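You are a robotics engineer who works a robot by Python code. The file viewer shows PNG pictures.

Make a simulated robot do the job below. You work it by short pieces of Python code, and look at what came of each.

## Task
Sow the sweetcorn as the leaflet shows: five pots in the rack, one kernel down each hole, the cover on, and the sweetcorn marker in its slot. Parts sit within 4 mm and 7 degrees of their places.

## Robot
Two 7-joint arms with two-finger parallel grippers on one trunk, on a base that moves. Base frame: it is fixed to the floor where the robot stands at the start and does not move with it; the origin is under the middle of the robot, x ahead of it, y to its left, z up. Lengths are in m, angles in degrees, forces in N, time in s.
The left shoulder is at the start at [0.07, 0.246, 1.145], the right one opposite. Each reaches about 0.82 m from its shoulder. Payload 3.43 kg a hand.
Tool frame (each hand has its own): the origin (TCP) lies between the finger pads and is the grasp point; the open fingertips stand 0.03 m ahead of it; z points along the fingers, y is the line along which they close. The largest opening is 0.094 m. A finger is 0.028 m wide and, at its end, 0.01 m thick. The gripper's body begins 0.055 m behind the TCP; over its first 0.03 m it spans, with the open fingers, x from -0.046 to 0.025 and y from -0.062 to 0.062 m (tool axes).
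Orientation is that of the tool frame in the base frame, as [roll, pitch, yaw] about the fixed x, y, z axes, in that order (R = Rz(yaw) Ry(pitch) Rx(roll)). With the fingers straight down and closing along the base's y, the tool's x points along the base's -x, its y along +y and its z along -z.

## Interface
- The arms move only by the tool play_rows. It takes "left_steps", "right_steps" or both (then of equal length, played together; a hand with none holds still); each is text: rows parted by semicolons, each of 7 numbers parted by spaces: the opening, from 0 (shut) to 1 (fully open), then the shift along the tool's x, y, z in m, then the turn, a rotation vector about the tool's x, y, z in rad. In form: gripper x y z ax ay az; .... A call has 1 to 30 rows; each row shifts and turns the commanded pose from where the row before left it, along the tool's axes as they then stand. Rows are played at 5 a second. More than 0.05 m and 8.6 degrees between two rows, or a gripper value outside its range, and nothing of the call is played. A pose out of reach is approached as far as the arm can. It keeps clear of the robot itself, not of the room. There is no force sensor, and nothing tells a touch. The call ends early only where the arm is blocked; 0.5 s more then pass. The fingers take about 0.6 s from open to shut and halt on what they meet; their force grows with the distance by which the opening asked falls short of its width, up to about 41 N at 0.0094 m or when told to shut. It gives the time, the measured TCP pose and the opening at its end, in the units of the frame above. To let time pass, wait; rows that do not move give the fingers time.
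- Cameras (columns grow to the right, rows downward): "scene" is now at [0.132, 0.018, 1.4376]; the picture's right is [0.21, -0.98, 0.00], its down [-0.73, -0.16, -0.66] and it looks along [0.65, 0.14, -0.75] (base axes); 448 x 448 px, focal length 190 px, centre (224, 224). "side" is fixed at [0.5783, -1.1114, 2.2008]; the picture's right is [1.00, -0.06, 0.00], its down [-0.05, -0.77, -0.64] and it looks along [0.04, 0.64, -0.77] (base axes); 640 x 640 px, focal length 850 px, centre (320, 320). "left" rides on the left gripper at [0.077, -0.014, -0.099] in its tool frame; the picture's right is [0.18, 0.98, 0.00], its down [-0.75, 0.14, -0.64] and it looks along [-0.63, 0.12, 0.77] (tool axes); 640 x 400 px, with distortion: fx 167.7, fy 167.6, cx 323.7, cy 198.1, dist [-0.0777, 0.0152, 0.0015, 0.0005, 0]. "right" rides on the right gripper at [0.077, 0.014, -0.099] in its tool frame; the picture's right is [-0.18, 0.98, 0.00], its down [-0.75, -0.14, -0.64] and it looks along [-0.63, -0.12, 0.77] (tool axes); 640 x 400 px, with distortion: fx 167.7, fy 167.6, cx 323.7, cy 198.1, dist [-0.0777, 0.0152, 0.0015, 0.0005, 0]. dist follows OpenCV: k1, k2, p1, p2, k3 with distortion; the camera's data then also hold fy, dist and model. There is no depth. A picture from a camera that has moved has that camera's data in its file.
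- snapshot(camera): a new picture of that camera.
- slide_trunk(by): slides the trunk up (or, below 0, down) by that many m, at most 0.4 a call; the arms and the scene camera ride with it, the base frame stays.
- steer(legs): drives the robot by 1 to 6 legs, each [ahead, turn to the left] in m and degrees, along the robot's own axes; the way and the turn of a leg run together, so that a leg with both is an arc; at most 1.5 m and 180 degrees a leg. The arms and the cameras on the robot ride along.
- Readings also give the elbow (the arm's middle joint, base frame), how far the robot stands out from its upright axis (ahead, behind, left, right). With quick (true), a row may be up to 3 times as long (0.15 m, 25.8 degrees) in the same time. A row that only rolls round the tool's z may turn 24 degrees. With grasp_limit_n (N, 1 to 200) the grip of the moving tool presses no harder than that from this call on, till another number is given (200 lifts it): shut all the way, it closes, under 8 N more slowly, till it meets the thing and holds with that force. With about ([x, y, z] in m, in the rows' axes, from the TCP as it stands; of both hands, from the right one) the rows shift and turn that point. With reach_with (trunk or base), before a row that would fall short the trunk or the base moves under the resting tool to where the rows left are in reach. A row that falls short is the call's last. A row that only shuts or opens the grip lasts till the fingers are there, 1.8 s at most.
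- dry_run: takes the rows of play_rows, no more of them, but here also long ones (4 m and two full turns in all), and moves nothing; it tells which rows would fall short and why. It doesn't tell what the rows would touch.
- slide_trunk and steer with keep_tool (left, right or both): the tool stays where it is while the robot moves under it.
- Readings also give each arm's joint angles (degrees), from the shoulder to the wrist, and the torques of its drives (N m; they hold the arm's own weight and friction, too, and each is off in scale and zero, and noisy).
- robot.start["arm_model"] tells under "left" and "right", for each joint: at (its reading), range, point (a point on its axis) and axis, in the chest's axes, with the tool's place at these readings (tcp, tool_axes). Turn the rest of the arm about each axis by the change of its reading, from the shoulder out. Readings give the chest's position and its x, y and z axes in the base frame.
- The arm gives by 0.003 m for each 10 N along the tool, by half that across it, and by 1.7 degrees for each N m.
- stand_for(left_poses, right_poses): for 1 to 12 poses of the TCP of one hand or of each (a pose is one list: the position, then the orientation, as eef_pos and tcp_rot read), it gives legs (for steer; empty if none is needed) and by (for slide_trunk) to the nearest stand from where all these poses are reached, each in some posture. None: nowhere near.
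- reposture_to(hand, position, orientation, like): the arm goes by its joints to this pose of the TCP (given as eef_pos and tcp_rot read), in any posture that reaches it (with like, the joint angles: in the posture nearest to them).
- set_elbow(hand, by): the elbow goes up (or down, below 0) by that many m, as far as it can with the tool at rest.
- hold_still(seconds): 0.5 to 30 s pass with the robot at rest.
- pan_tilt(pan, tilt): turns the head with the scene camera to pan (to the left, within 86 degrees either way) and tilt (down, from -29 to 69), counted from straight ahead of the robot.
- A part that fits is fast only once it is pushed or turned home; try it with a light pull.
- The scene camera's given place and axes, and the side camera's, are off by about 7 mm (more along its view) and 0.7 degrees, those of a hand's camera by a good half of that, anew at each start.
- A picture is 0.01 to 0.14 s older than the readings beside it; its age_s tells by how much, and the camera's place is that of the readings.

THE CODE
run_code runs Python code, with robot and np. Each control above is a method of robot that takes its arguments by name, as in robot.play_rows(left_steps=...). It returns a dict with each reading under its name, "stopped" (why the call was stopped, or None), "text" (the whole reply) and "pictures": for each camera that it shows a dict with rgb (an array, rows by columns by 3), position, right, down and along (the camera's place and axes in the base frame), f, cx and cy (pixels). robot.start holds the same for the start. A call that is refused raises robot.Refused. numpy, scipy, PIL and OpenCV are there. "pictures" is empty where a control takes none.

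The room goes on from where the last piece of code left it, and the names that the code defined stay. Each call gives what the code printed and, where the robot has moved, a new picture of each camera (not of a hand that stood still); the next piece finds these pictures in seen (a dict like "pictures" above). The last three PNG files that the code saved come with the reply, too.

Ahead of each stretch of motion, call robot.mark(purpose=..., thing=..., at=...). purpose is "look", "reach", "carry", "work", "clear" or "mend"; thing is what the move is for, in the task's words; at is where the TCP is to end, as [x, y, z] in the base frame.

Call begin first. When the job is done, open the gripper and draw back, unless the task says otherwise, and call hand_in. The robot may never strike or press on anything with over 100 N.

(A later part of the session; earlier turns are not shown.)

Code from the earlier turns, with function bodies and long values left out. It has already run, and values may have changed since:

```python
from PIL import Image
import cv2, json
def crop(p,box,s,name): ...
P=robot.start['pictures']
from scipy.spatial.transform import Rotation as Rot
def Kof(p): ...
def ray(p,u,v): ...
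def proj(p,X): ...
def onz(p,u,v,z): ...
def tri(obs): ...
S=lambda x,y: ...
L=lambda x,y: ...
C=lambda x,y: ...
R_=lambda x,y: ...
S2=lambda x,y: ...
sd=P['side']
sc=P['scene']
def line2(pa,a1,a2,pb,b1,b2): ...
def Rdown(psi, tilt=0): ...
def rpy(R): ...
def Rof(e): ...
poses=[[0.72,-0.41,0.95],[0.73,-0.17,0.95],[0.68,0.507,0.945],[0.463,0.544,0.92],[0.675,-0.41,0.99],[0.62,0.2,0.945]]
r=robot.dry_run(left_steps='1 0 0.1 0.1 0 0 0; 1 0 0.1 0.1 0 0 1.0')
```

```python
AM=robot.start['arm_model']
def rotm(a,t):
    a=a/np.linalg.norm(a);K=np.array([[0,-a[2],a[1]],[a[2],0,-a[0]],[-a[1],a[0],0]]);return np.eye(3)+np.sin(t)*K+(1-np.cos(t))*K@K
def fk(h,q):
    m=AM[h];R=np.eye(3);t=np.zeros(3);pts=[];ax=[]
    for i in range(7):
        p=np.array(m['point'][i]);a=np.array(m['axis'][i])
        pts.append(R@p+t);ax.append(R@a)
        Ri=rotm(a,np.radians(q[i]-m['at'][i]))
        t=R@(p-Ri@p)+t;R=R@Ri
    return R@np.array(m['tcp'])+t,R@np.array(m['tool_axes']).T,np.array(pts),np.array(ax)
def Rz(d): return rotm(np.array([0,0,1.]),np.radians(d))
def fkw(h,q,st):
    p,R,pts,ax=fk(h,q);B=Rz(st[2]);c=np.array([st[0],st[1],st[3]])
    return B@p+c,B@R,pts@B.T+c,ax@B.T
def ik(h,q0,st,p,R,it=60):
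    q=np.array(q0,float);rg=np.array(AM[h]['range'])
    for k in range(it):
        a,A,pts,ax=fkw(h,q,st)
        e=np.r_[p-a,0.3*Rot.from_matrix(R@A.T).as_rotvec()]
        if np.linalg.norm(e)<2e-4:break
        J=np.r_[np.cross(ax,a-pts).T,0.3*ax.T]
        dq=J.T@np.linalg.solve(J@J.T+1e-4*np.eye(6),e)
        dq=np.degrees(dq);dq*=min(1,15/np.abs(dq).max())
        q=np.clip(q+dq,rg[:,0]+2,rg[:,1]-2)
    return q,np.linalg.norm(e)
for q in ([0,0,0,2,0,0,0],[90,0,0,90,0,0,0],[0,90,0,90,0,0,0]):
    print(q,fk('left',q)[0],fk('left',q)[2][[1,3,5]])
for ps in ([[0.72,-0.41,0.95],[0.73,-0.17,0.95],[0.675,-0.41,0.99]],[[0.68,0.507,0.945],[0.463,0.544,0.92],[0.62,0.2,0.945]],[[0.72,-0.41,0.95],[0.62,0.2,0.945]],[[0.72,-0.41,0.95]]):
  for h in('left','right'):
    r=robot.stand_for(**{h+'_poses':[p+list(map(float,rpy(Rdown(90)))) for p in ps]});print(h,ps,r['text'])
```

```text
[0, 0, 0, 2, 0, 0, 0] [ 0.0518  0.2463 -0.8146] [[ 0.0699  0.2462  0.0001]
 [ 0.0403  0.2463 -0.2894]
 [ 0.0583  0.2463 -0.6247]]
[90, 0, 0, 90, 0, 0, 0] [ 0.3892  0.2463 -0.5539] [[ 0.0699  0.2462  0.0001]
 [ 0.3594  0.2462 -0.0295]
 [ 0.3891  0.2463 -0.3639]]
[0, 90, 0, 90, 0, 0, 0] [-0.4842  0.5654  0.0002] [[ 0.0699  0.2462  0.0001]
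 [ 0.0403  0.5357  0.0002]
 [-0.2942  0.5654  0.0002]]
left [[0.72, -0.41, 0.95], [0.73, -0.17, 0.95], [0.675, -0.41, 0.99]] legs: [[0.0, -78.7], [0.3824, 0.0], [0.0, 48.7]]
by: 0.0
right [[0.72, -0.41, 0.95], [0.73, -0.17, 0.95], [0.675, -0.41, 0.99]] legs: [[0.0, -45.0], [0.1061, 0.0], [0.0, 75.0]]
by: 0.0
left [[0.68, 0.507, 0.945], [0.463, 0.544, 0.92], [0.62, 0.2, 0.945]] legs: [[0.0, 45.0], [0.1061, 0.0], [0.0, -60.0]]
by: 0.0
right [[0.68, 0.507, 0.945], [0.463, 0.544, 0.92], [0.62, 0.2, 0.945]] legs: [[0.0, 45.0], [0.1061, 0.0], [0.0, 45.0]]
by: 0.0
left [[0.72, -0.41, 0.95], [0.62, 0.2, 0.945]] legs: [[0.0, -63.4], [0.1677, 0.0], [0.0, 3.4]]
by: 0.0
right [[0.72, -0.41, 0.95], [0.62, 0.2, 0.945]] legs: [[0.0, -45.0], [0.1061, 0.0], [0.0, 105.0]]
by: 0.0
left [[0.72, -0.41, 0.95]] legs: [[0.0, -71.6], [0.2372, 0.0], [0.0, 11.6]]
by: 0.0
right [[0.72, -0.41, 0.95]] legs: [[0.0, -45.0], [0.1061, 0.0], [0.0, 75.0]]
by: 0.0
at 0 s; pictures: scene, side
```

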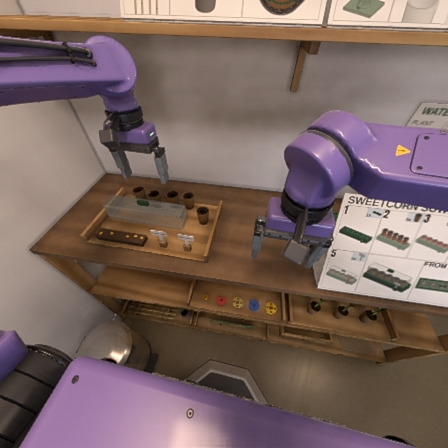

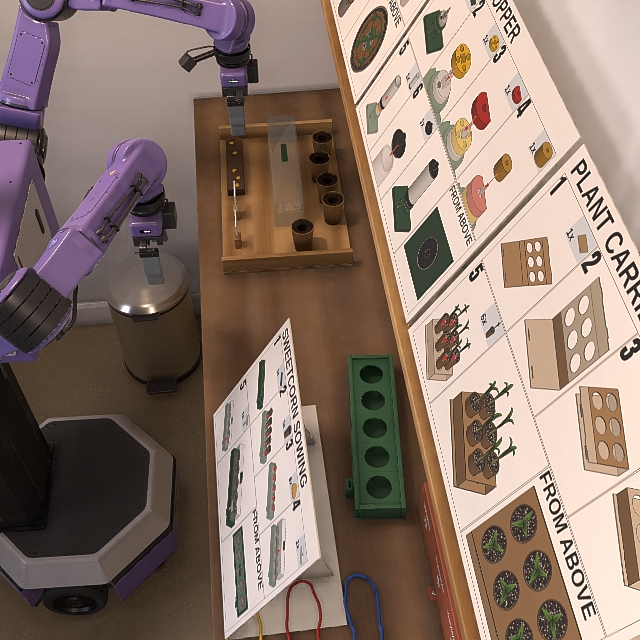

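```python
LF=np.array([[0.434,-0.218,0.863],[0.583,-0.2085,1.122],[0.609,-0.635,1.125],[0.460,-0.643,0.865]])
def dleaf(X):
    o=LF[0];u=LF[3]-LF[0];v=LF[1]-LF[0]
    X=np.atleast_2d(X)-o;a=np.clip(X@u/(u@u),0,1);b=np.clip(X@v/(v@v),0,1)
    return np.linalg.norm(X-a[:,None]*u-b[:,None]*v,axis=1)
def armclear(pts):
    t=np.linspace(0,1,15)[:,None]
    return min(dleaf(pts[1]+t*(pts[3]-pts[1])).min(),dleaf(pts[3]+t*(pts[5]-pts[3])).min())
rng=np.random.default_rng(0)
def sols(h,st,p,R,n=25):
    rg=np.array(AM[h]['range']);out=[]
    for i in range(n):
        q0=np.array([rng.uniform(0,165),rng.uniform(0,85),rng.uniform(-90,90),rng.uniform(20,90),rng.uniform(-90,60),-90,rng.uniform(-120,120)])
        q,e=ik(h,q0,st,np.array(p),R,40)
        if e<5e-4:
            pts=fkw(h,q,st)[2];out.append((q,pts[3],armclear(pts),np.minimum(q-rg[:,0],rg[:,1]-q).min()))
    return out
T={'h5':[0.72,-0.41,0.955],'slot':[0.675,-0.41,0.99],'h1':[0.73,-0.17,0.955],'p5':[0.68,0.507,0.945],'k5':[0.463,0.544,0.92],'k1':[0.476,0.389,0.92],'p1':[0.62,0.2,0.945]}
for st in [(0.1,-0.1,-45,1.2),(0.1,-0.05,-55,1.2)]:
    print('stand',st,'shoulder',fkw('left',AM['left']['at'],st)[2][1])
    for k,p in T.items():
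        s=sols('left',st,p,Rdown(90),14)
        s.sort(key=lambda a:-a[1][2])
        print(k,len(s))
        for a in s[::3]: print('   ',np.round(a[0]),a[1],round(a[2],3))
```

```text
stand (0.1, -0.1, -45, 1.2) shoulder [0.3235 0.0247 1.2001]
h5 12
    [112.  -2.   2.  50.  19. -72. -22.] [ 0.514  -0.1809  1.2788] 0.09
    [111.   3.  11.  50.   8. -73. -17.] [ 0.5272 -0.1686  1.2767] 0.092
    [111. -10. -15.  50.  40. -74. -29.] [ 0.4888 -0.2032  1.2739] 0.083
    [ 94.  23.  70.  50. -47. -93.   8.] [ 0.5812 -0.1104  1.2073] 0.078
slot 11
    [123.  -5.   3.  65.  20. -68. -21.] [ 0.4853 -0.1782  1.3319] 0.095
    [122. -16. -13.  65.  43. -71. -31.] [ 0.449  -0.2072  1.3235] 0.092
    [109.  22.  51.  65. -35. -85.  11.] [ 0.5748 -0.1031  1.2725] 0.097
    [  92.   29.   82.   65.  -53. -102.   23.] [ 0.5928 -0.0855  1.2075] 0.086
h1 12
    [139.  17. -12.  98.   4. -45. -48.] [ 0.5297 -0.0556  1.3891] 0.143
    [141.  29.  -3.  98. -18. -49. -30.] [ 0.5532 -0.0031  1.3767] 0.148
    [126.  64.  37.  98. -55. -81.   3.] [0.5935 0.1133 1.263 ] 0.153
    [ 88.  73.  83.  98. -62. -98.  11.] [0.5935 0.1331 1.1931] 0.152
p5 12
    [ 168.   76. -108.   43.   55.  -79. -132.] [0.5267 0.2285 1.2432] 0.353
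    [ 168.   76. -108.   43.   55.  -79. -132.] [0.5267 0.2285 1.2432] 0.353
    [ 148.   77. -100.   42. -158.   82.   -1.] [0.5379 0.2188 1.2324] 0.353
    [ 144.  123.   98.   43. -106. -126.  -89.] [0.4499 0.2655 1.0965] 0.353
k5 2
    [ 168.   79. -137.   70. -134.   77.  -37.] [0.5173 0.2385 1.2381] 0.353
k1 1
    [ 160.   51. -108.  111. -134.   47.  -31.] [0.5273 0.1642 1.3541] 0.353
p1 3
    [ 160.   28.  -72.  123. -162.   30.   30.] [0.5038 0.0731 1.4234] 0.352
stand (0.1, -0.05, -55, 1.2) shoulder [0.3418 0.034  1.2001]
h5 12
    [113.   7.   1.  53.  15. -71. -19.] [ 0.5277 -0.173   1.2854] 0.095
    [112.  -2. -15.  53.  37. -72. -28.] [ 0.4998 -0.1964  1.2817] 0.087
    [112.  15.  16.  53.  -3. -73. -11.] [ 0.5511 -0.1523  1.2787] 0.099
    [102.  28.  50.  53. -35. -84.   5.] [ 0.5884 -0.1156  1.2389] 0.097
slot 13
    [124.   2.  -0.  66.  17. -67. -18.] [ 0.4979 -0.1707  1.3358] 0.096
    [122.  -8. -15.  66.  39. -69. -28.] [ 0.4618 -0.1975  1.3293] 0.094
    [119. -16. -28.  66.  57. -74. -34.] [ 0.4344 -0.2174  1.3138] 0.09
    [116.  25.  36.  66. -26. -78.   8.] [ 0.5748 -0.1114  1.2965] 0.098
    [  59.   25.  145.   66.  -79. -143.   41.] [ 0.5681 -0.1067  1.0832] 0.023
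h1 13
    [142.  19. -20. 102.   9. -43. -50.] [ 0.5344 -0.0624  1.3959] 0.143
    [149.  51.  -2. 102. -41. -60.  -9.] [0.5939 0.0655 1.342 ] 0.152
    [144.  70.  17. 102. -55. -80.   6.] [0.6116 0.119  1.2684] 0.154
    [ 98.  82.  73. 102. -62. -96.  14.] [0.6129 0.1398 1.2008] 0.154
    [  72.   82.  101.  102.  -63. -101.   15.] [0.6116 0.1419 1.1841] 0.153
p5 13
    [ 168.   78. -129.   53.   78.  -81. -141.] [0.5716 0.2076 1.2416] 0.348
    [ 168.   78. -129.   53.   78.  -81. -141.] [0.5716 0.2076 1.2416] 0.348
    [ 168.   78. -129.   53.   78.  -81. -141.] [0.5716 0.2076 1.2416] 0.348
    [ 168.   78. -129.   53. -148.   81.   -8.] [0.5716 0.2076 1.2415] 0.348
    [ 142.  134.  114.   53. -109. -136.  -85.] [0.4598 0.2633 1.0653] 0.348
k5 4
    [  39.  125.   18.   75. -162.   58.  -21.] [0.4711 0.272  1.3066] 0.348
    [  -4.   81.    9.   75. -113.  100.  -52.] [0.5567 0.2244 1.1526] 0.347
k1 5
    [ 168.   55. -123.  114. -128.   50.  -39.] [0.5552 0.1656 1.3478] 0.348
    [ -64.   -9.  -88.  114.  -72. -122.  -70.] [0.178  0.2386 1.0736] 0.348
p1 1
    [ -45.   14. -102.  128.  -57. -158.   -9.] [0.3149 0.2457 1.0022] 0.348
at 0 s; pictures: none, as the robot has not moved
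```

```python
def rows_of(p0,R0,poses):
    out=[];p,R=np.array(p0),R0
    for g,pn,Rn in poses:
        d=R.T@(np.array(pn)-p);w=Rot.from_matrix(R.T@Rn).as_rotvec()
        out.append('%.4f %.5f %.5f %.5f %.5f %.5f %.5f'%(g,*d,*w));p,R=np.array(pn),Rn
    return '; '.join(out)
p_now=np.array(robot.start['left_eef_pos']);R_now=Rof(robot.start['left_tcp_rot'])
def emu(st,lst):
    B=Rz(st[2]);c=np.array([st[0],st[1],st[3]])
    poses=[(1,B.T@(np.array(p)-c)+np.array([0,0,1.145]),B.T@R) for p,R in lst]
    try: return robot.dry_run(left_steps=rows_of(p_now,R_now,poses))['text']
    except Exception as e: return 'EXC '+str(e)
def trip(a,b,Ra,Rb):
    a=np.array(a);b=np.array(b);u=np.array([0,0,0.09])
    return [(a+u,Ra),(a,Ra),(a+u,Ra),([0.72,0.05,1.04],Rb),(b+u,Rb),(b,Rb),(b+u,Rb),([0.72,0.05,1.04],Rb)]
D=Rdown(90)
H=[[0.73,-0.17,0.955],[0.728,-0.23,0.955],[0.725,-0.29,0.955],[0.723,-0.35,0.955],[0.72,-0.41,0.955]]
for st in [(0.11,-0.22,-25,1.18),(0.11,-0.16,-35,1.18),(0.11,-0.1,-45,1.18)]:
    print('stand',st)
    for nm,a,b,Ra in [('p1',T['p1'],H[4],D),('p4',[0.667,0.422,0.945],H[1],D),('p5',T['p5'],H[0],Rdown(90,-12)),('k1',T['k1'],H[4],D),('k5',T['k5'],H[0],D),('m',[0.478,0.216,0.97],T['slot'],D)]:
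        print('  ',nm,emu(st,trip(a,b,Ra,Ra)+trip(a,b,Ra,Ra)[:2]))
print(Rdown(90,-12))
```

```text
stand (0.11, -0.22, -25, 1.18)
   p1 every row is in reach
   p4 every row is in reach
   p5 left hand would fall short: row 1, 2, 3, 9, 10 (row 1: the arm is stretched; short by 0.017 m and 2.0 degrees; no clear posture reaches the last pose from here; it does with the tool turned by [27.0, 13.0, 0.0] degrees about the base axes; with reach_with the robot looks for a place from which the rows are in reach)
   k1 every row is in reach
   k5 every row is in reach
   m every row is in reach
stand (0.11, -0.16, -35, 1.18)
   p1 every row is in reach
   p4 every row is in reach
   p5 every row is in reach
   k1 every row is in reach
   k5 every row is in reach
   m left hand would fall short: row 1, 2, 3, 4, 9, 10 (row 1: joint 2, 6 at its end (1 is at the shoulder); short by 0.069 m and 8.0 degrees; another posture of the arm reaches the last pose; with reach_with the robot looks for a place from which the rows are in reach)
stand (0.11, -0.1, -45, 1.18)
   p1 every row is in reach
   p4 every row is in reach
   p5 every row is in reach
   k1 left hand would fall short: row 1, 2, 3, 4, 9, 10 (row 1: joint 2, 6 at its end (1 is at the shoulder); short by 0.268 m and 17.0 degrees; another posture of the arm reaches the last pose; with reach_with the robot looks for a place from which the rows are in reach)
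   k5 left hand would fall short: row 1, 2, 3, 4, 9, 10 (row 1: joint 2, 6 at its end (1 is at the shoulder); short by 0.395 m and 22.0 degrees; another posture of the arm reaches the last pose; with reach_with the robot looks for a place from which the rows are in reach)
   m left hand would fall short: row 1, 2, 3, 4, 9, 10 (row 1: joint 4, 6 at its end (1 is at the shoulder); short by 0.19 m and 16.0 degrees; the last pose is in reach with the trunk moved by -0.1 m; with reach_with the robot looks for a place from which the rows are in reach)
[[ 0.      1.      0.    ]
 [ 0.9781 -0.      0.2079]
 [ 0.2079  0.     -0.9781]]
at 0 s; pictures: scene, side
```

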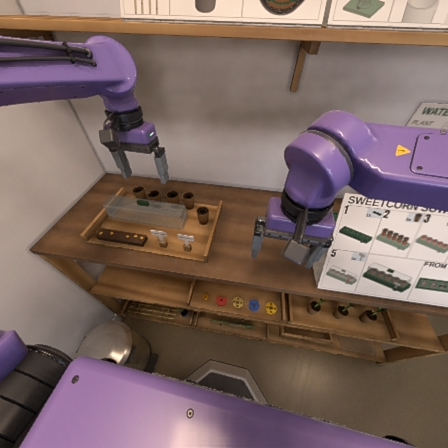

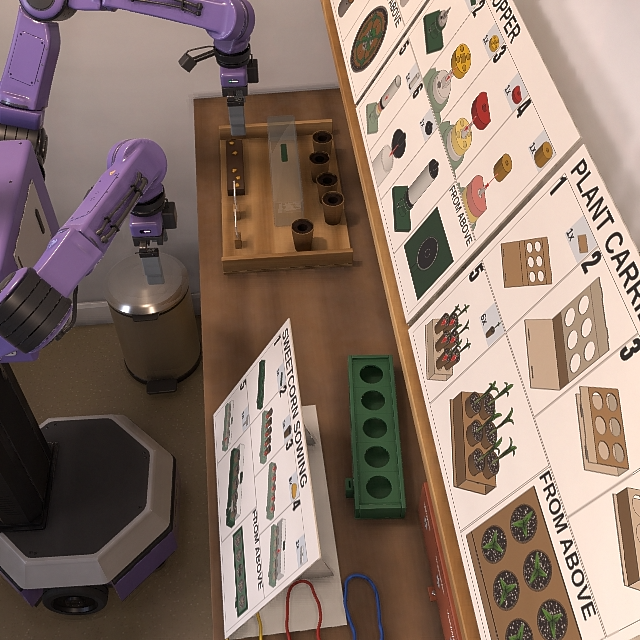

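```python
def test(st,a,b,Ra,via):
    a=np.array(a);b=np.array(b);u=np.array([0,0,0.08]);m=[0.72,-0.05,1.04]
    l=[(m,D),(b+u,D),(b,D),(b+u,D),(m,D)]+[(v,Ra) for v in via]+[(a+u,Ra),(a,Ra),(a+u,Ra)]+[(v,Ra) for v in via[::-1]]+[(m,Ra),(b+u,Ra),(b,Ra)]
    t=emu(st,l);return 'ok' if t.startswith('every') else t[27:130]
V=[[0.62,0.2,1.04]]
for st in [(0.11,-0.19,-30,1.145),(0.11,-0.19,-30,1.18),(0.10,-0.17,-30,1.18),(0.10,-0.20,-33,1.18),(0.10,-0.18,-26,1.18),(0.09,-0.18,-32,1.18),(0.11,-0.19,-30,1.21)]:
    print('stand',st)
    for nm,a,b,Ra in [('p4',[0.667,0.422,0.945],H[4],D),('p5',T['p5'],H[0],Rdown(90,-15)),('k1',T['k1'],H[4],D),('k5',T['k5'],H[0],D),('m1',[0.478,0.216,0.97],T['slot'],D),('m2',[0.475,0.31,0.97],T['slot'],D)]:
        print('  ',nm,test(st,a,b,Ra,V))
```

```text
stand (0.11, -0.19, -30, 1.145)
   p4 ok
   p5 ok
   k1 ok
   k5 ok
   m1 ok
   m2 ok
stand (0.11, -0.19, -30, 1.18)
   p4 ok
   p5 ok
   k1 ok
   k5 ok
   m1 ok
   m2 ok
stand (0.1, -0.17, -30, 1.18)
   p4 ok
   p5 ok
   k1 ok
   k5 ok
   m1 ok
   m2 ok
stand (0.1, -0.2, -33, 1.18)
   p4 ok
   p5 ok
   k1 ok
   k5 ok
   m1 ok
   m2 ok
stand (0.1, -0.18, -26, 1.18)
   p4 ok
   p5 ok
   k1 ok
   k5 ok
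   m1 ok
   m2 ok
stand (0.09, -0.18, -32, 1.18)
   p4 ok
   p5 ok
   k1 ok
   k5 ok
   m1 ok
   m2 ok
stand (0.11, -0.19, -30, 1.21)
   p4 ok
   p5 ok
   k1 ok
   k5 ok
   m1 ok
   m2 ok
at 0 s; pictures: scene, side
```

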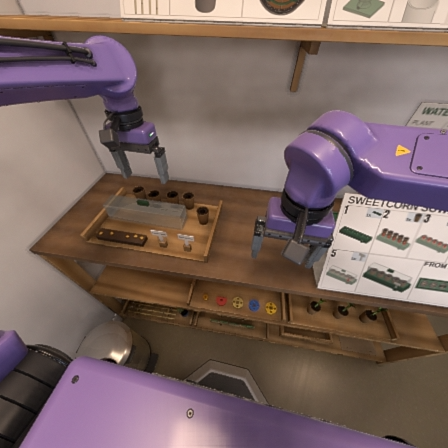

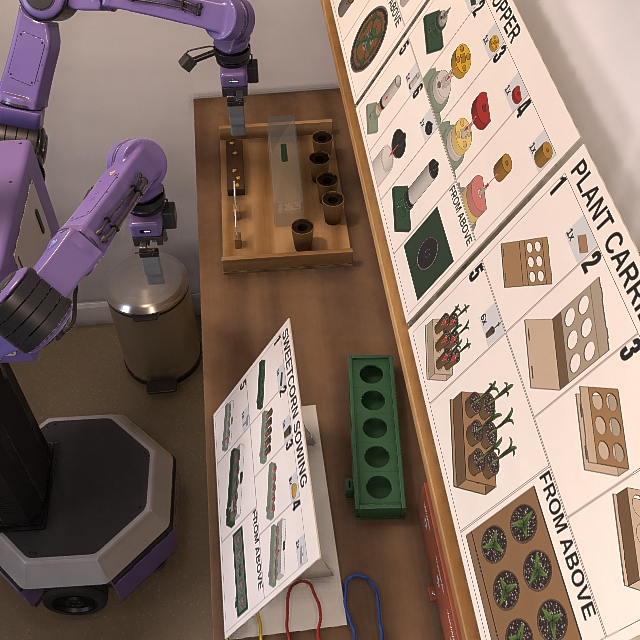

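```python
from scipy.spatial.transform import Slerp
import pickle
STATE={'p':p_now.copy(),'R':R_now.copy(),'g':1.0,'r':robot.start}
LOG=[]   # hand camera pictures with readings
def plan(wps,vmax=0.04,acc=0.012,v0=0.008,v1=0.004,wmax=7.5):
    # wps: (p,R or None,g or None,corner radius); flowing path from the present pose
    ps=[STATE['p']];Rs=[STATE['R']];gs=[STATE['g']];rs=[0]
    for w in wps:
        w=list(w)+[None]*(4-len(w))
        ps.append(np.array(w[0],float));Rs.append(Rs[-1] if w[1] is None else w[1]);gs.append(gs[-1] if w[2] is None else w[2]);rs.append(w[3] or 0)
    n=len(ps);L=[np.linalg.norm(ps[i+1]-ps[i])+1e-9 for i in range(n-1)]
    rr=[0]+[min(rs[i],L[i-1]*(1 if i==1 else .5),L[i]*(1 if i==n-2 else .5)) for i in range(1,n-1)]+[0]
    X=[];U=[]
    for i in range(n-1):
        a=rr[i]/L[i];b=1-rr[i+1]/L[i]
        for t in np.linspace(a,max(a,b),60): X.append(ps[i]+t*(ps[i+1]-ps[i]));U.append(i+t)
        if rr[i+1]>0:
            A=X[-1];c=rr[i+1]/L[i+1];Cc=ps[i+1]+c*(ps[i+2]-ps[i+1])
            for t in np.linspace(0,1,40): X.append((1-t)**2*A+2*t*(1-t)*ps[i+1]+t*t*Cc);U.append((1-t)**2*(i+b)+2*t*(1-t)*(i+1)+t*t*(i+1+c))
    X=np.array(X);U=np.clip(np.array(U),0,n-1);sl=Slerp(np.arange(n),Rot.from_matrix(np.array(Rs)));Q=sl(U)
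    ds=np.linalg.norm(np.diff(X,axis=0),axis=1);da=np.degrees((Q[:-1].inv()*Q[1:]).magnitude())
    ds=np.maximum(ds,da/wmax*vmax)+1e-9;s=np.r_[0,np.cumsum(ds)];sm=(s[1:]+s[:-1])/2
    v=np.minimum(vmax,np.minimum(np.sqrt(v0**2+2*acc*sm),np.sqrt(v1**2+2*acc*0.6*(s[-1]-sm))))
    t=np.r_[0,np.cumsum(ds/v)];N=max(1,int(np.ceil(t[-1])));tt=np.linspace(0,t[-1],N+1)[1:]
    Xi=np.c_[[np.interp(tt,t,X[:,k]) for k in range(3)]].T;Ui=np.interp(tt,t,U)
    return [(float(np.interp(u,np.arange(n),gs)),x,sl(u).as_matrix()) for x,u in zip(Xi,Ui)]
def upd(r,show=True):
    STATE['r']=r;STATE['p']=np.array(r['left_eef_pos']);STATE['R']=Rof(r['left_tcp_rot'])
    if show: print('t',r['time_s'],'stopped',r['stopped'],'tcp',r['left_eef_pos'],r['left_tcp_rot'],'open',r['left_opening'],'\n  q',r['left_joint angles'],'elbow',r['left_elbow'],'base',r['robot x, y, heading'],r['chest position'])
def play(poses,dry=True,**kw):
    assert len(poses)<=30,len(poses)
    s=rows_of(STATE['p'],STATE['R'],poses)
    if dry:
        t=robot.dry_run(left_steps=s)['text']
        if not t.startswith('every'): raise RuntimeError(t)
    r=robot.play_rows(left_steps=s,**kw);STATE['g']=poses[-1][0];upd(r)
    print('  rows',len(poses),'err mm',np.round((STATE['p']-poses[-1][1])*1000,1),'deg',np.round(np.degrees(Rot.from_matrix(STATE['R']@poses[-1][2].T).as_rotvec()),2))
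    return r
def go(wps,kw={},**k): return play(plan(wps,**k),**kw)
robot.mark(purpose='reach',thing='first pot (draw the hand in for the drive to the bench)',at=[0.37,0.31,1.173])
r=go([([0.37,0.31,1.173],Rdown(119),0.75)])
print(r['text']);print(r['pictures'].keys())
```

```text
t 3.0 stopped None tcp [0.3689, 0.311, 1.1725] [-180.0, 0.2, 119.3] open 0.071 
  q [167.3, 68.8, 44.0, 117.7, -8.0, -132.2, 30.5] elbow [0.1202, 0.5087, 1.2611] base [0.0, 0.0005, -0.3] [0.0005, -0.0003, 1.1453]
  rows 12 err mm [-1.1  1.  -0.5] deg [-0.17 -0.1   0.3 ]
time_s: 3.0
left_eef_pos: [0.3689, 0.311, 1.1725]
left_tcp_rot: [-180.0, 0.2, 119.3]
left_opening: 0.071
left_joint angles: [167.3, 68.8, 44.0, 117.7, -8.0, -132.2, 30.5]
left_joint torques: [9.07, -8.36, 6.03, -3.83, 0.09, -0.16, 0.06]
left_elbow: [0.1202, 0.5087, 1.2611]
right_eef_pos: [0.3558, -0.052, 1.1374]
right_tcp_rot: [-179.9, 0.0, 179.9]
right_opening: 0.0937
right_joint angles: [142.7, 29.8, 70.4, 114.2, 104.3, 99.3, -137.2]
right_joint torques: [14.56, 0.21, 4.58, -3.13, 0.04, -0.02, 0.02]
right_elbow: [0.2382, -0.3668, 1.3505]
left joints allow a turn about the tool's z of: [230.0, -140.0]
trunk travel left (down, up): [-0.725, 0.115]
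robot x, y, heading: [0.0, 0.0005, -0.3]
stands out: [0.424, 0.272, 0.585, 0.434]
chest position: [0.0005, -0.0003, 1.1453]
chest axes: [[1.0, 0.0, -0.0002], [0.0, 1.0, -0.0002], [0.0002, 0.0002, 1.0]]
head pan, tilt: [12.4, 48.5]
dict_keys([])
at 3 s; pictures: scene, left, side
```

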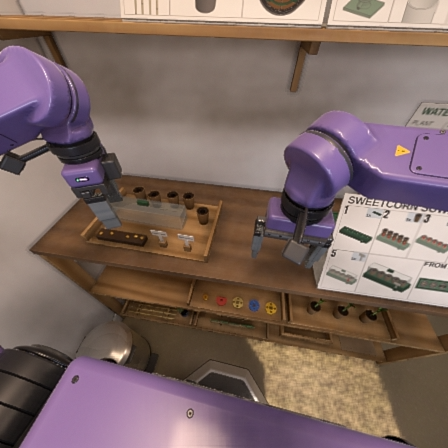

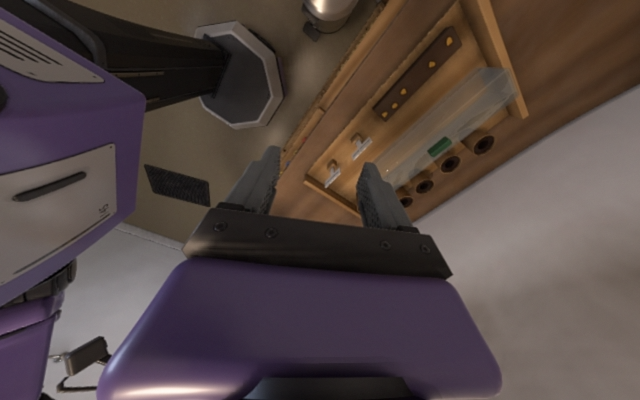

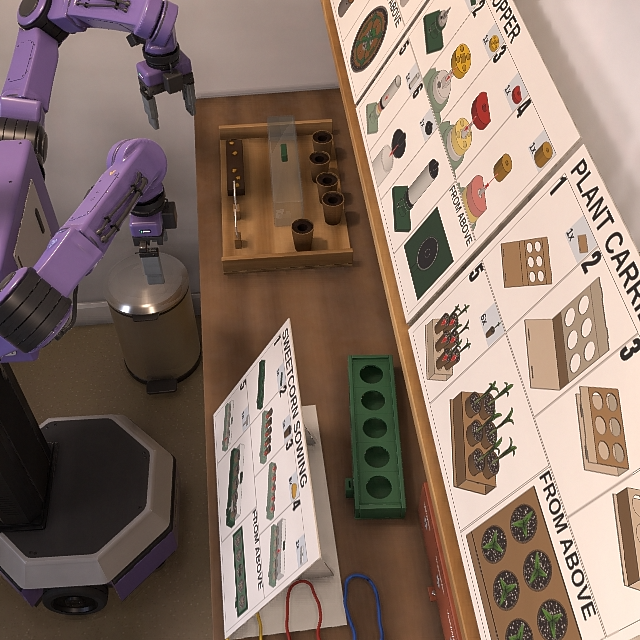

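```python
def keep(tag,pic=None):
    p=pic if pic is not None else seen['left'];LOG.append((tag,p,dict(p=STATE['p'].copy(),R=STATE['R'].copy(),op=STATE['r']['left_opening'])));return p
LOG.append(('start',P['left'],dict(p=p_now,R=R_now,op=0.0942)))
A1=keep('tuck')
print({k:v for k,v in A1.items() if k!='rgb'})
print('mat',[onz(A1,u,v,0) for u,v in [(145,165),(208,181),(210,207),(153,192)]])
print([onz(P['right'],u,v,0) for u,v in [(162,62),(140,96),(100,0),(5,0)]])
crop(A1,(180,0,540,240),3.5,'a.png')
crop(seen['scene'],(0,250,448,420),3,'b.png')
```

```text
{'position': array([0.3182, 0.3727, 1.2712]), 'right': array([ 0.7668,  0.6419, -0.0002]), 'down': array([ 0.4916, -0.5871,  0.6432]), 'along': array([ 0.4129, -0.4933, -0.7656]), 'f': 167.7, 'cx': 323.7, 'cy': 198.1, 'fy': 167.6, 'dist': array([-0.0777,  0.0152,  0.0015,  0.0005,  0.    ]), 'model': 'radial', 'age_s': 0.108}
mat [array([-0.5008, -1.1868,  0.    ]), array([ 0.0293, -0.985 ,  0.    ]), array([ 0.1449, -1.3265,  0.    ]), array([-0.4038, -1.5124,  0.    ])]
[array([ 0.0516, -0.9949,  0.    ]), array([ 0.1717, -1.2893,  0.    ]), array([-0.1954, -1.0947,  0.    ]), array([-0.2251, -1.5131,  0.    ])]
at 3 s; pictures: a.png, b.png
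```

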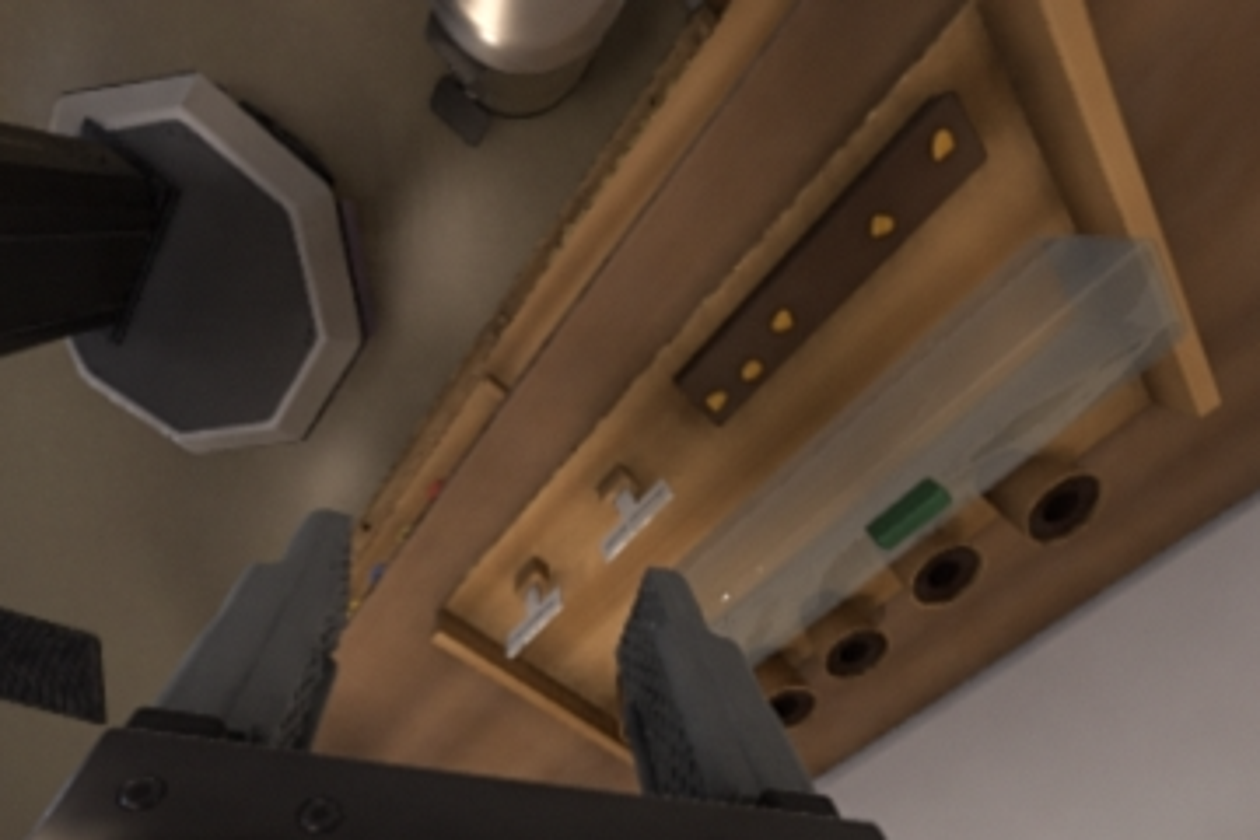

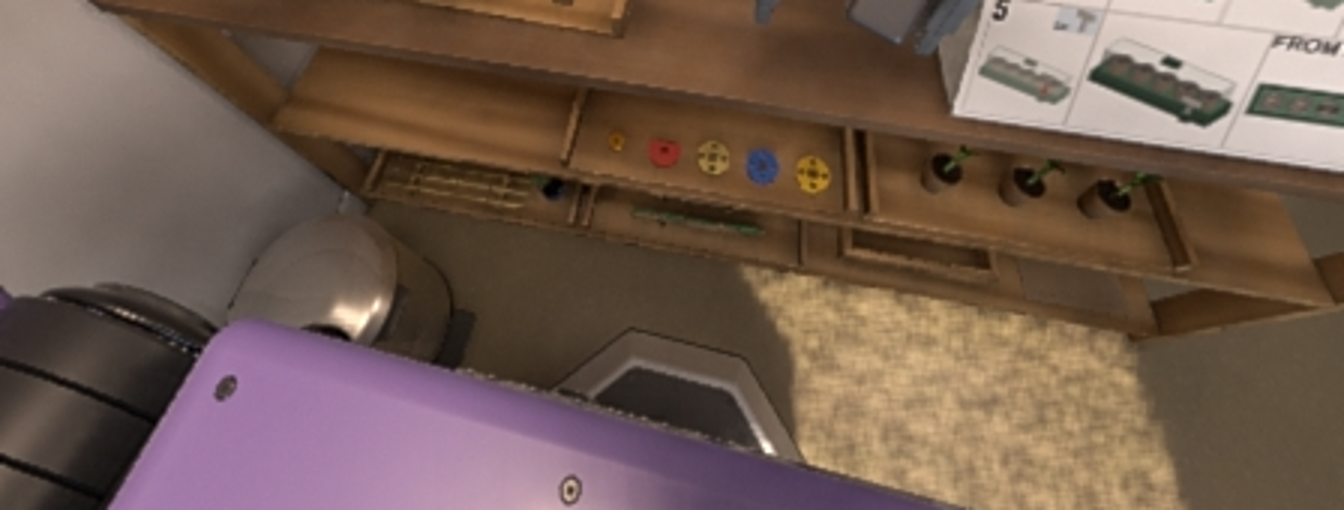

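```python
f=lambda x,y:(180+x/3.5,y/3.5);g_=lambda x,y:(x/3,250+y/3)
print('lowest',line2(A1,f(690,25),f(365,515),seen['scene'],g_(370,200),g_(1140,337)))
print('middle',line2(A1,f(735,0),f(358,565),seen['scene'],g_(272,130),g_(1330,305)))
print('top',line2(A1,f(800,0),f(360,600),sc,(30,250),(448,927/3)))
```

```text
lowest [[ 0.4264 -0.4     0.0759]
 [ 0.4062  0.      0.0561]
 [ 0.386   0.4     0.0363]]
middle [[ 0.4424 -0.4     0.4233]
 [ 0.4156  0.      0.4303]
 [ 0.3887  0.4     0.4373]]
top [[ 0.399  -0.4     0.938 ]
 [ 0.3848  0.      0.9126]
 [ 0.3705  0.4     0.8872]]
at 3 s; pictures: none, as the robot has not moved
```

```python
robot.mark(purpose='reach',thing='first pot (drive to the stand between tray and rack)',at=[0.566,-0.096,1.213])
r=robot.slide_trunk(by=0.04);upd(r)
r=robot.steer(legs=[[0,-63],[0.2,0]]);upd(r);print(r['chest axes'],r['stands out'])
```

```text
t 3.9 stopped None tcp [0.3678, 0.3093, 1.2116] [179.9, 0.1, 118.9] open 0.071 
  q [167.3, 68.8, 44.2, 117.7, -7.7, -132.6, 30.3] elbow [0.1185, 0.5083, 1.3012] base [0.0, 0.0005, -0.3] [-0.001, -0.0011, 1.1838]
t 8.8 stopped None tcp [0.536, -0.3694, 1.2122] [-179.9, 0.0, 55.6] open 0.071 
  q [167.5, 68.7, 44.1, 117.5, -7.4, -132.8, 30.3] elbow [0.5947, -0.0564, 1.2982] base [0.0896, -0.1784, -63.2] [0.0915, -0.1806, 1.1839]
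[[0.4518, -0.8921, -0.0019], [0.8921, 0.4518, -0.0001], [0.001, -0.0017, 1.0]] [0.425, 0.272, 0.585, 0.435]
at 9 s; pictures: scene, right, left, side
```

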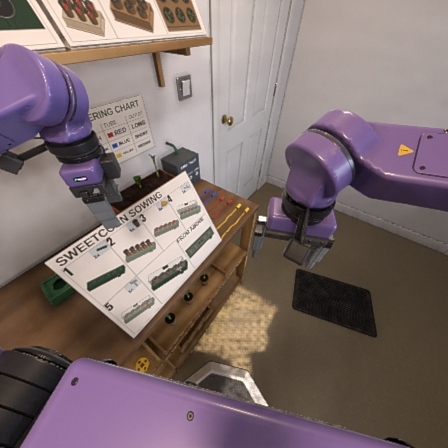

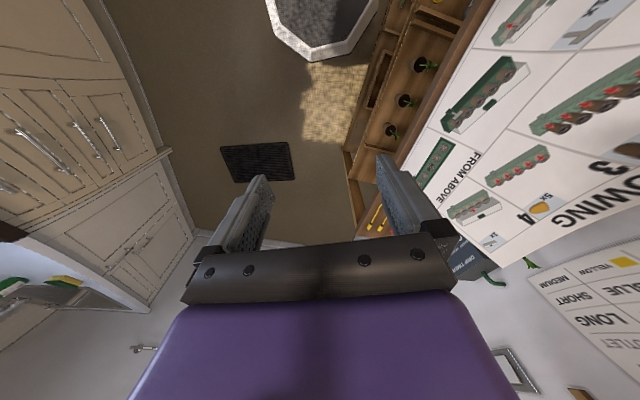

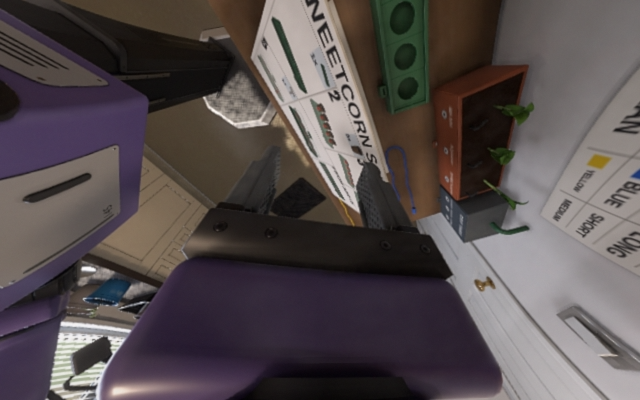

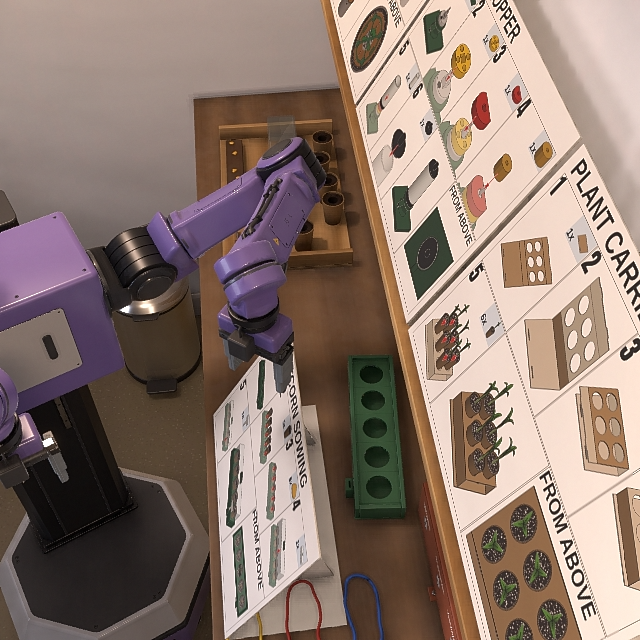

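```python
A2=keep('drive');RP=seen['right'];SC2=seen['scene']
Image.fromarray(RP['rgb']).crop((400,0,640,260)).rotate(180).resize((1200,1300),Image.BICUBIC).save('a.png')
crop(A2,(340,0,560,240),5,'b.png')
r=robot.steer(legs=[[0,33]]);upd(r);print(r['chest axes'],r['stands out'],r['right_eef_pos'])
```

```text
t 10.9 stopped None tcp [0.5651, -0.0952, 1.2122] [-179.9, 0.0, 88.7] open 0.071 
  q [167.5, 68.7, 44.0, 117.5, -7.5, -132.7, 30.2] elbow [0.4487, 0.2022, 1.3009] base [0.0899, -0.1774, -30.0] [0.0906, -0.179, 1.1829]
[[0.865, -0.5017, -0.0002], [0.5017, 0.865, 0.0004], [0.0, -0.0005, 1.0]] [0.423, 0.272, 0.584, 0.436] [0.3713, -0.4022, 1.1782]
at 11 s; pictures: scene, right, left, side, a.png, b.png
```

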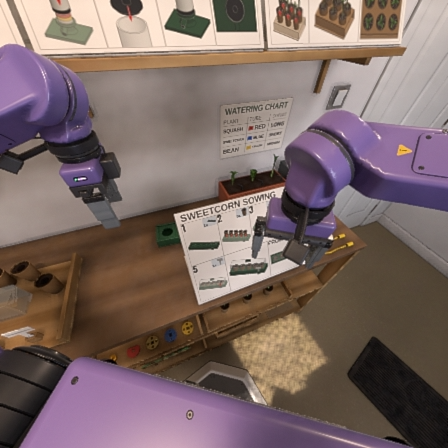

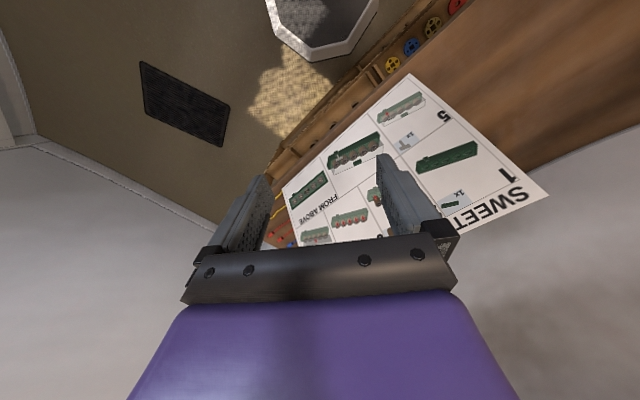

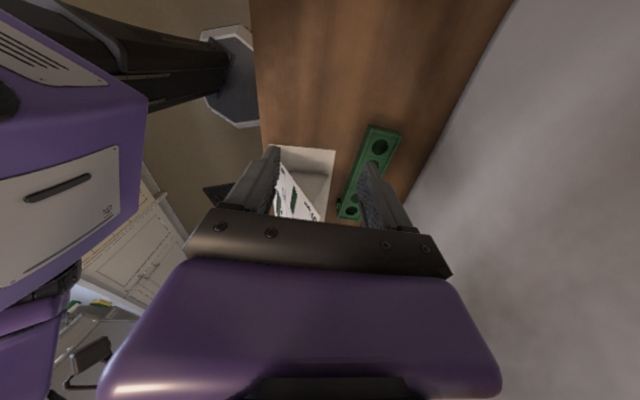

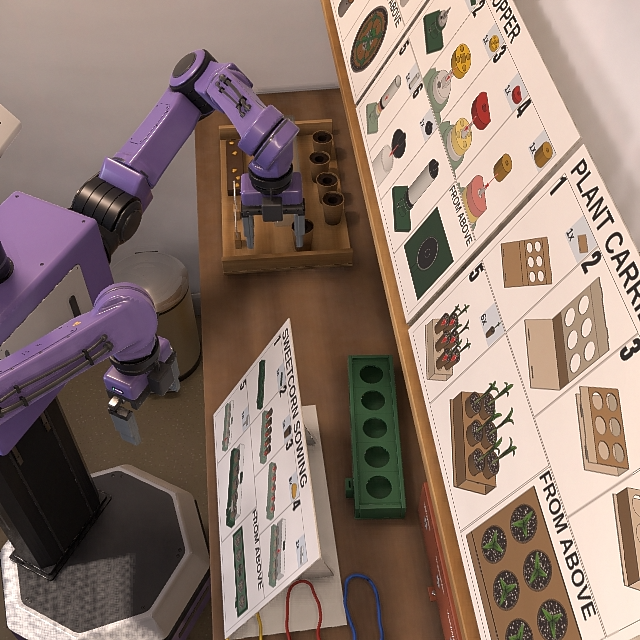

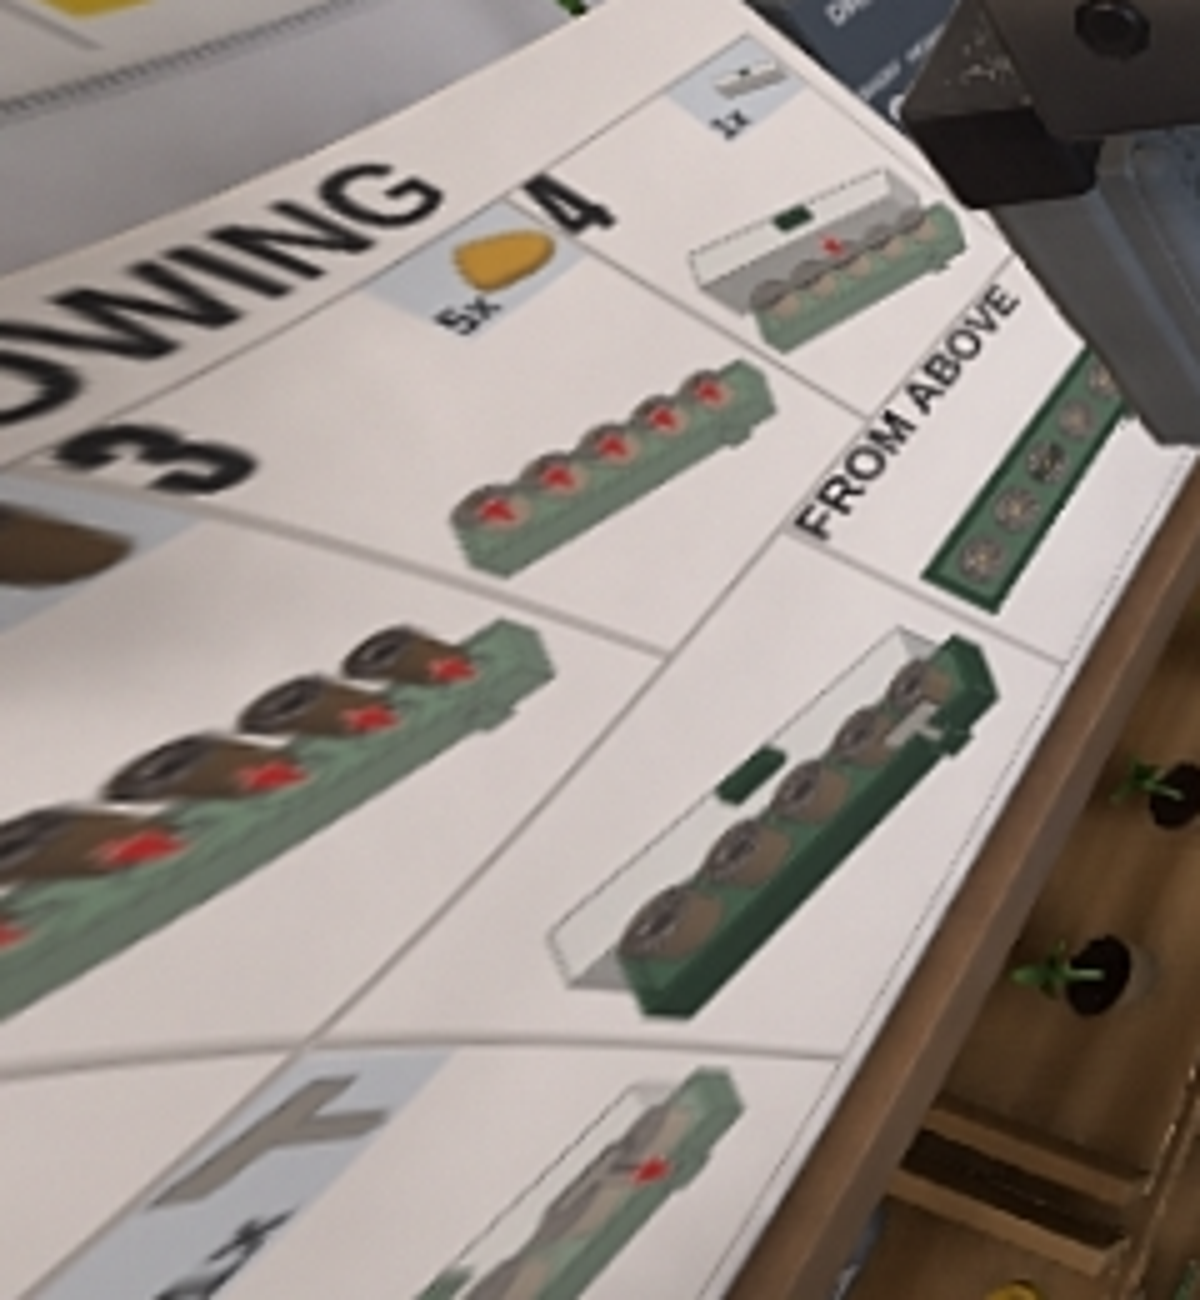

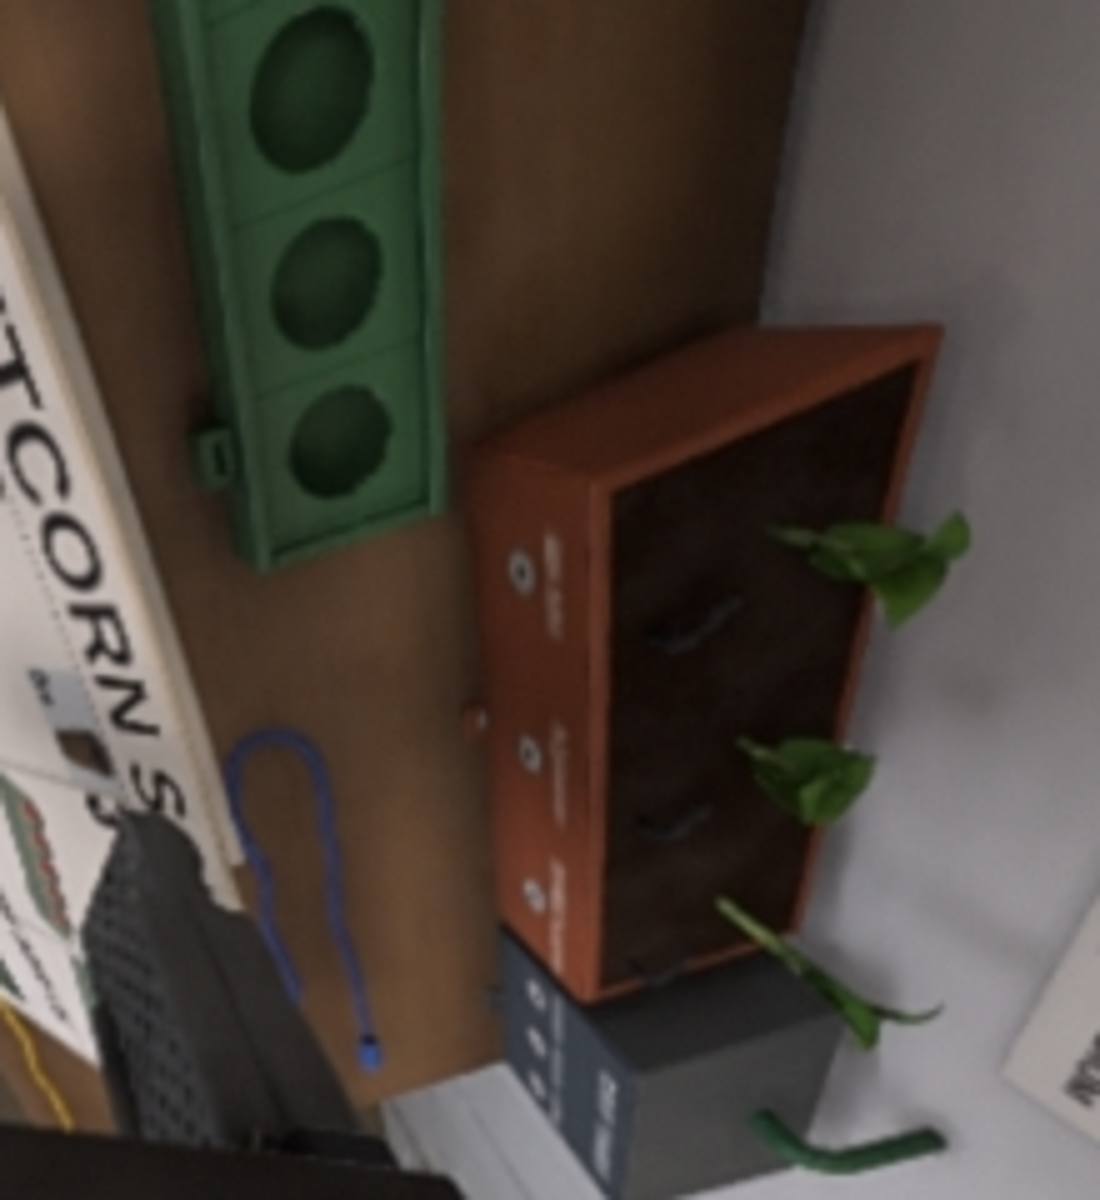

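```python
A3=keep('stand');SC3=seen['scene']
robot.mark(purpose='reach',thing='first pot',at=[0.62,0.207,0.945])
D=Rdown(88)
r=go([([0.615,0.19,1.07],D,0.72,0.1),([0.62,0.207,1.015],D,0.72)])
```

```text
t 15.1 stopped None tcp [0.6208, 0.2057, 1.0173] [-180.0, 0.0, 88.1] open 0.0677 
  q [121.6, 123.2, 76.8, 111.1, -47.7, -139.5, -20.3] elbow [0.308, 0.276, 1.1063] base [0.0899, -0.1775, -30.0] [0.0915, -0.1782, 1.1797]
  rows 13 err mm [ 0.8 -1.3  2.3] deg [0.  0.  0.1]
at 15 s; pictures: scene, left, side
```

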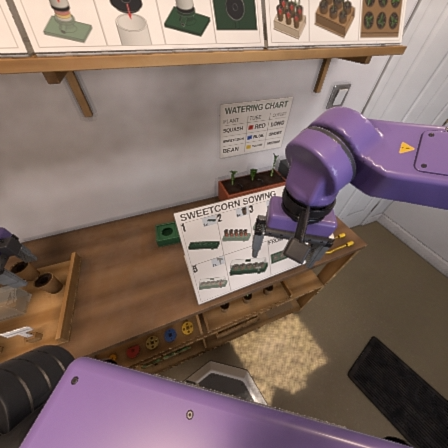

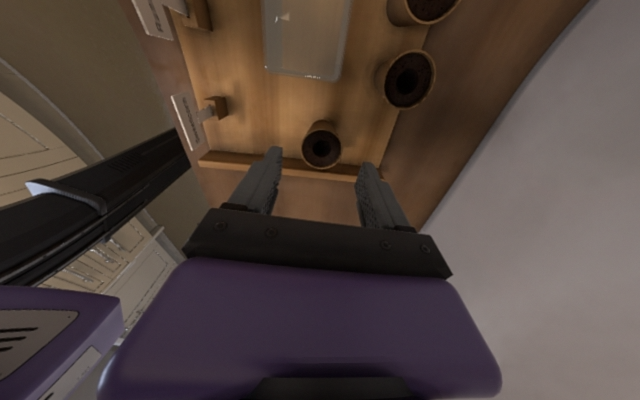

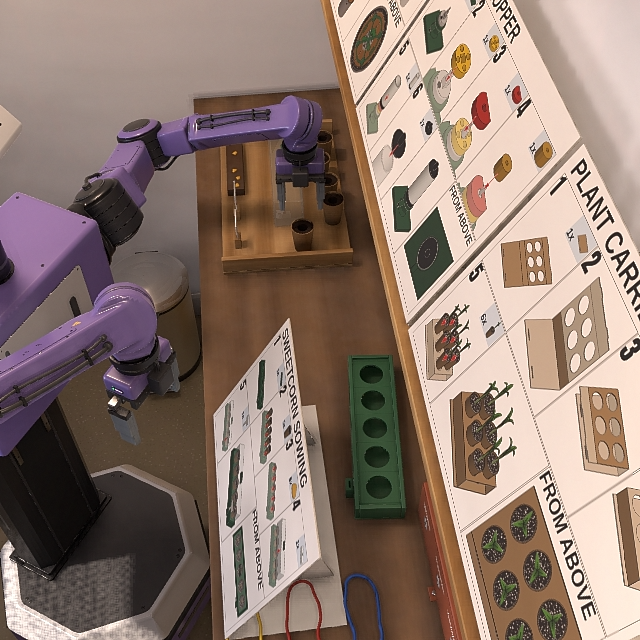

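```python
A4=keep('hover p1')
def rect(p,c,ex,ey,w,h,s,name=None):
    # metric view of a plane: centre c, axes ex (right), ey (down), size in m, s px per m
    U,V=np.meshgrid((np.arange(int(w*s))+.5)/s-w/2,(np.arange(int(h*s))+.5)/s-h/2)
    X=np.array(c)+U.reshape(-1,1)*np.array(ex)+V.reshape(-1,1)*np.array(ey)
    uv=proj(p,X).astype(np.float32).reshape(*U.shape,2)
    im=cv2.remap(p['rgb'],uv[...,0],uv[...,1],cv2.INTER_CUBIC)
    if name: Image.fromarray(im).save(name)
    return im
def gam(im,g=0.6): return (255*(np.asarray(im)/255.)**g).astype(np.uint8)
a=rect(A4,[0.478,0.26,0.93],[0,1,0],[0,0,-1],0.2,0.08,6000,'a.png')
crop(gam(A4['rgb']),(150,0,470,200),4,'b.png')
```

```text
at 15 s; pictures: a.png, b.png
```

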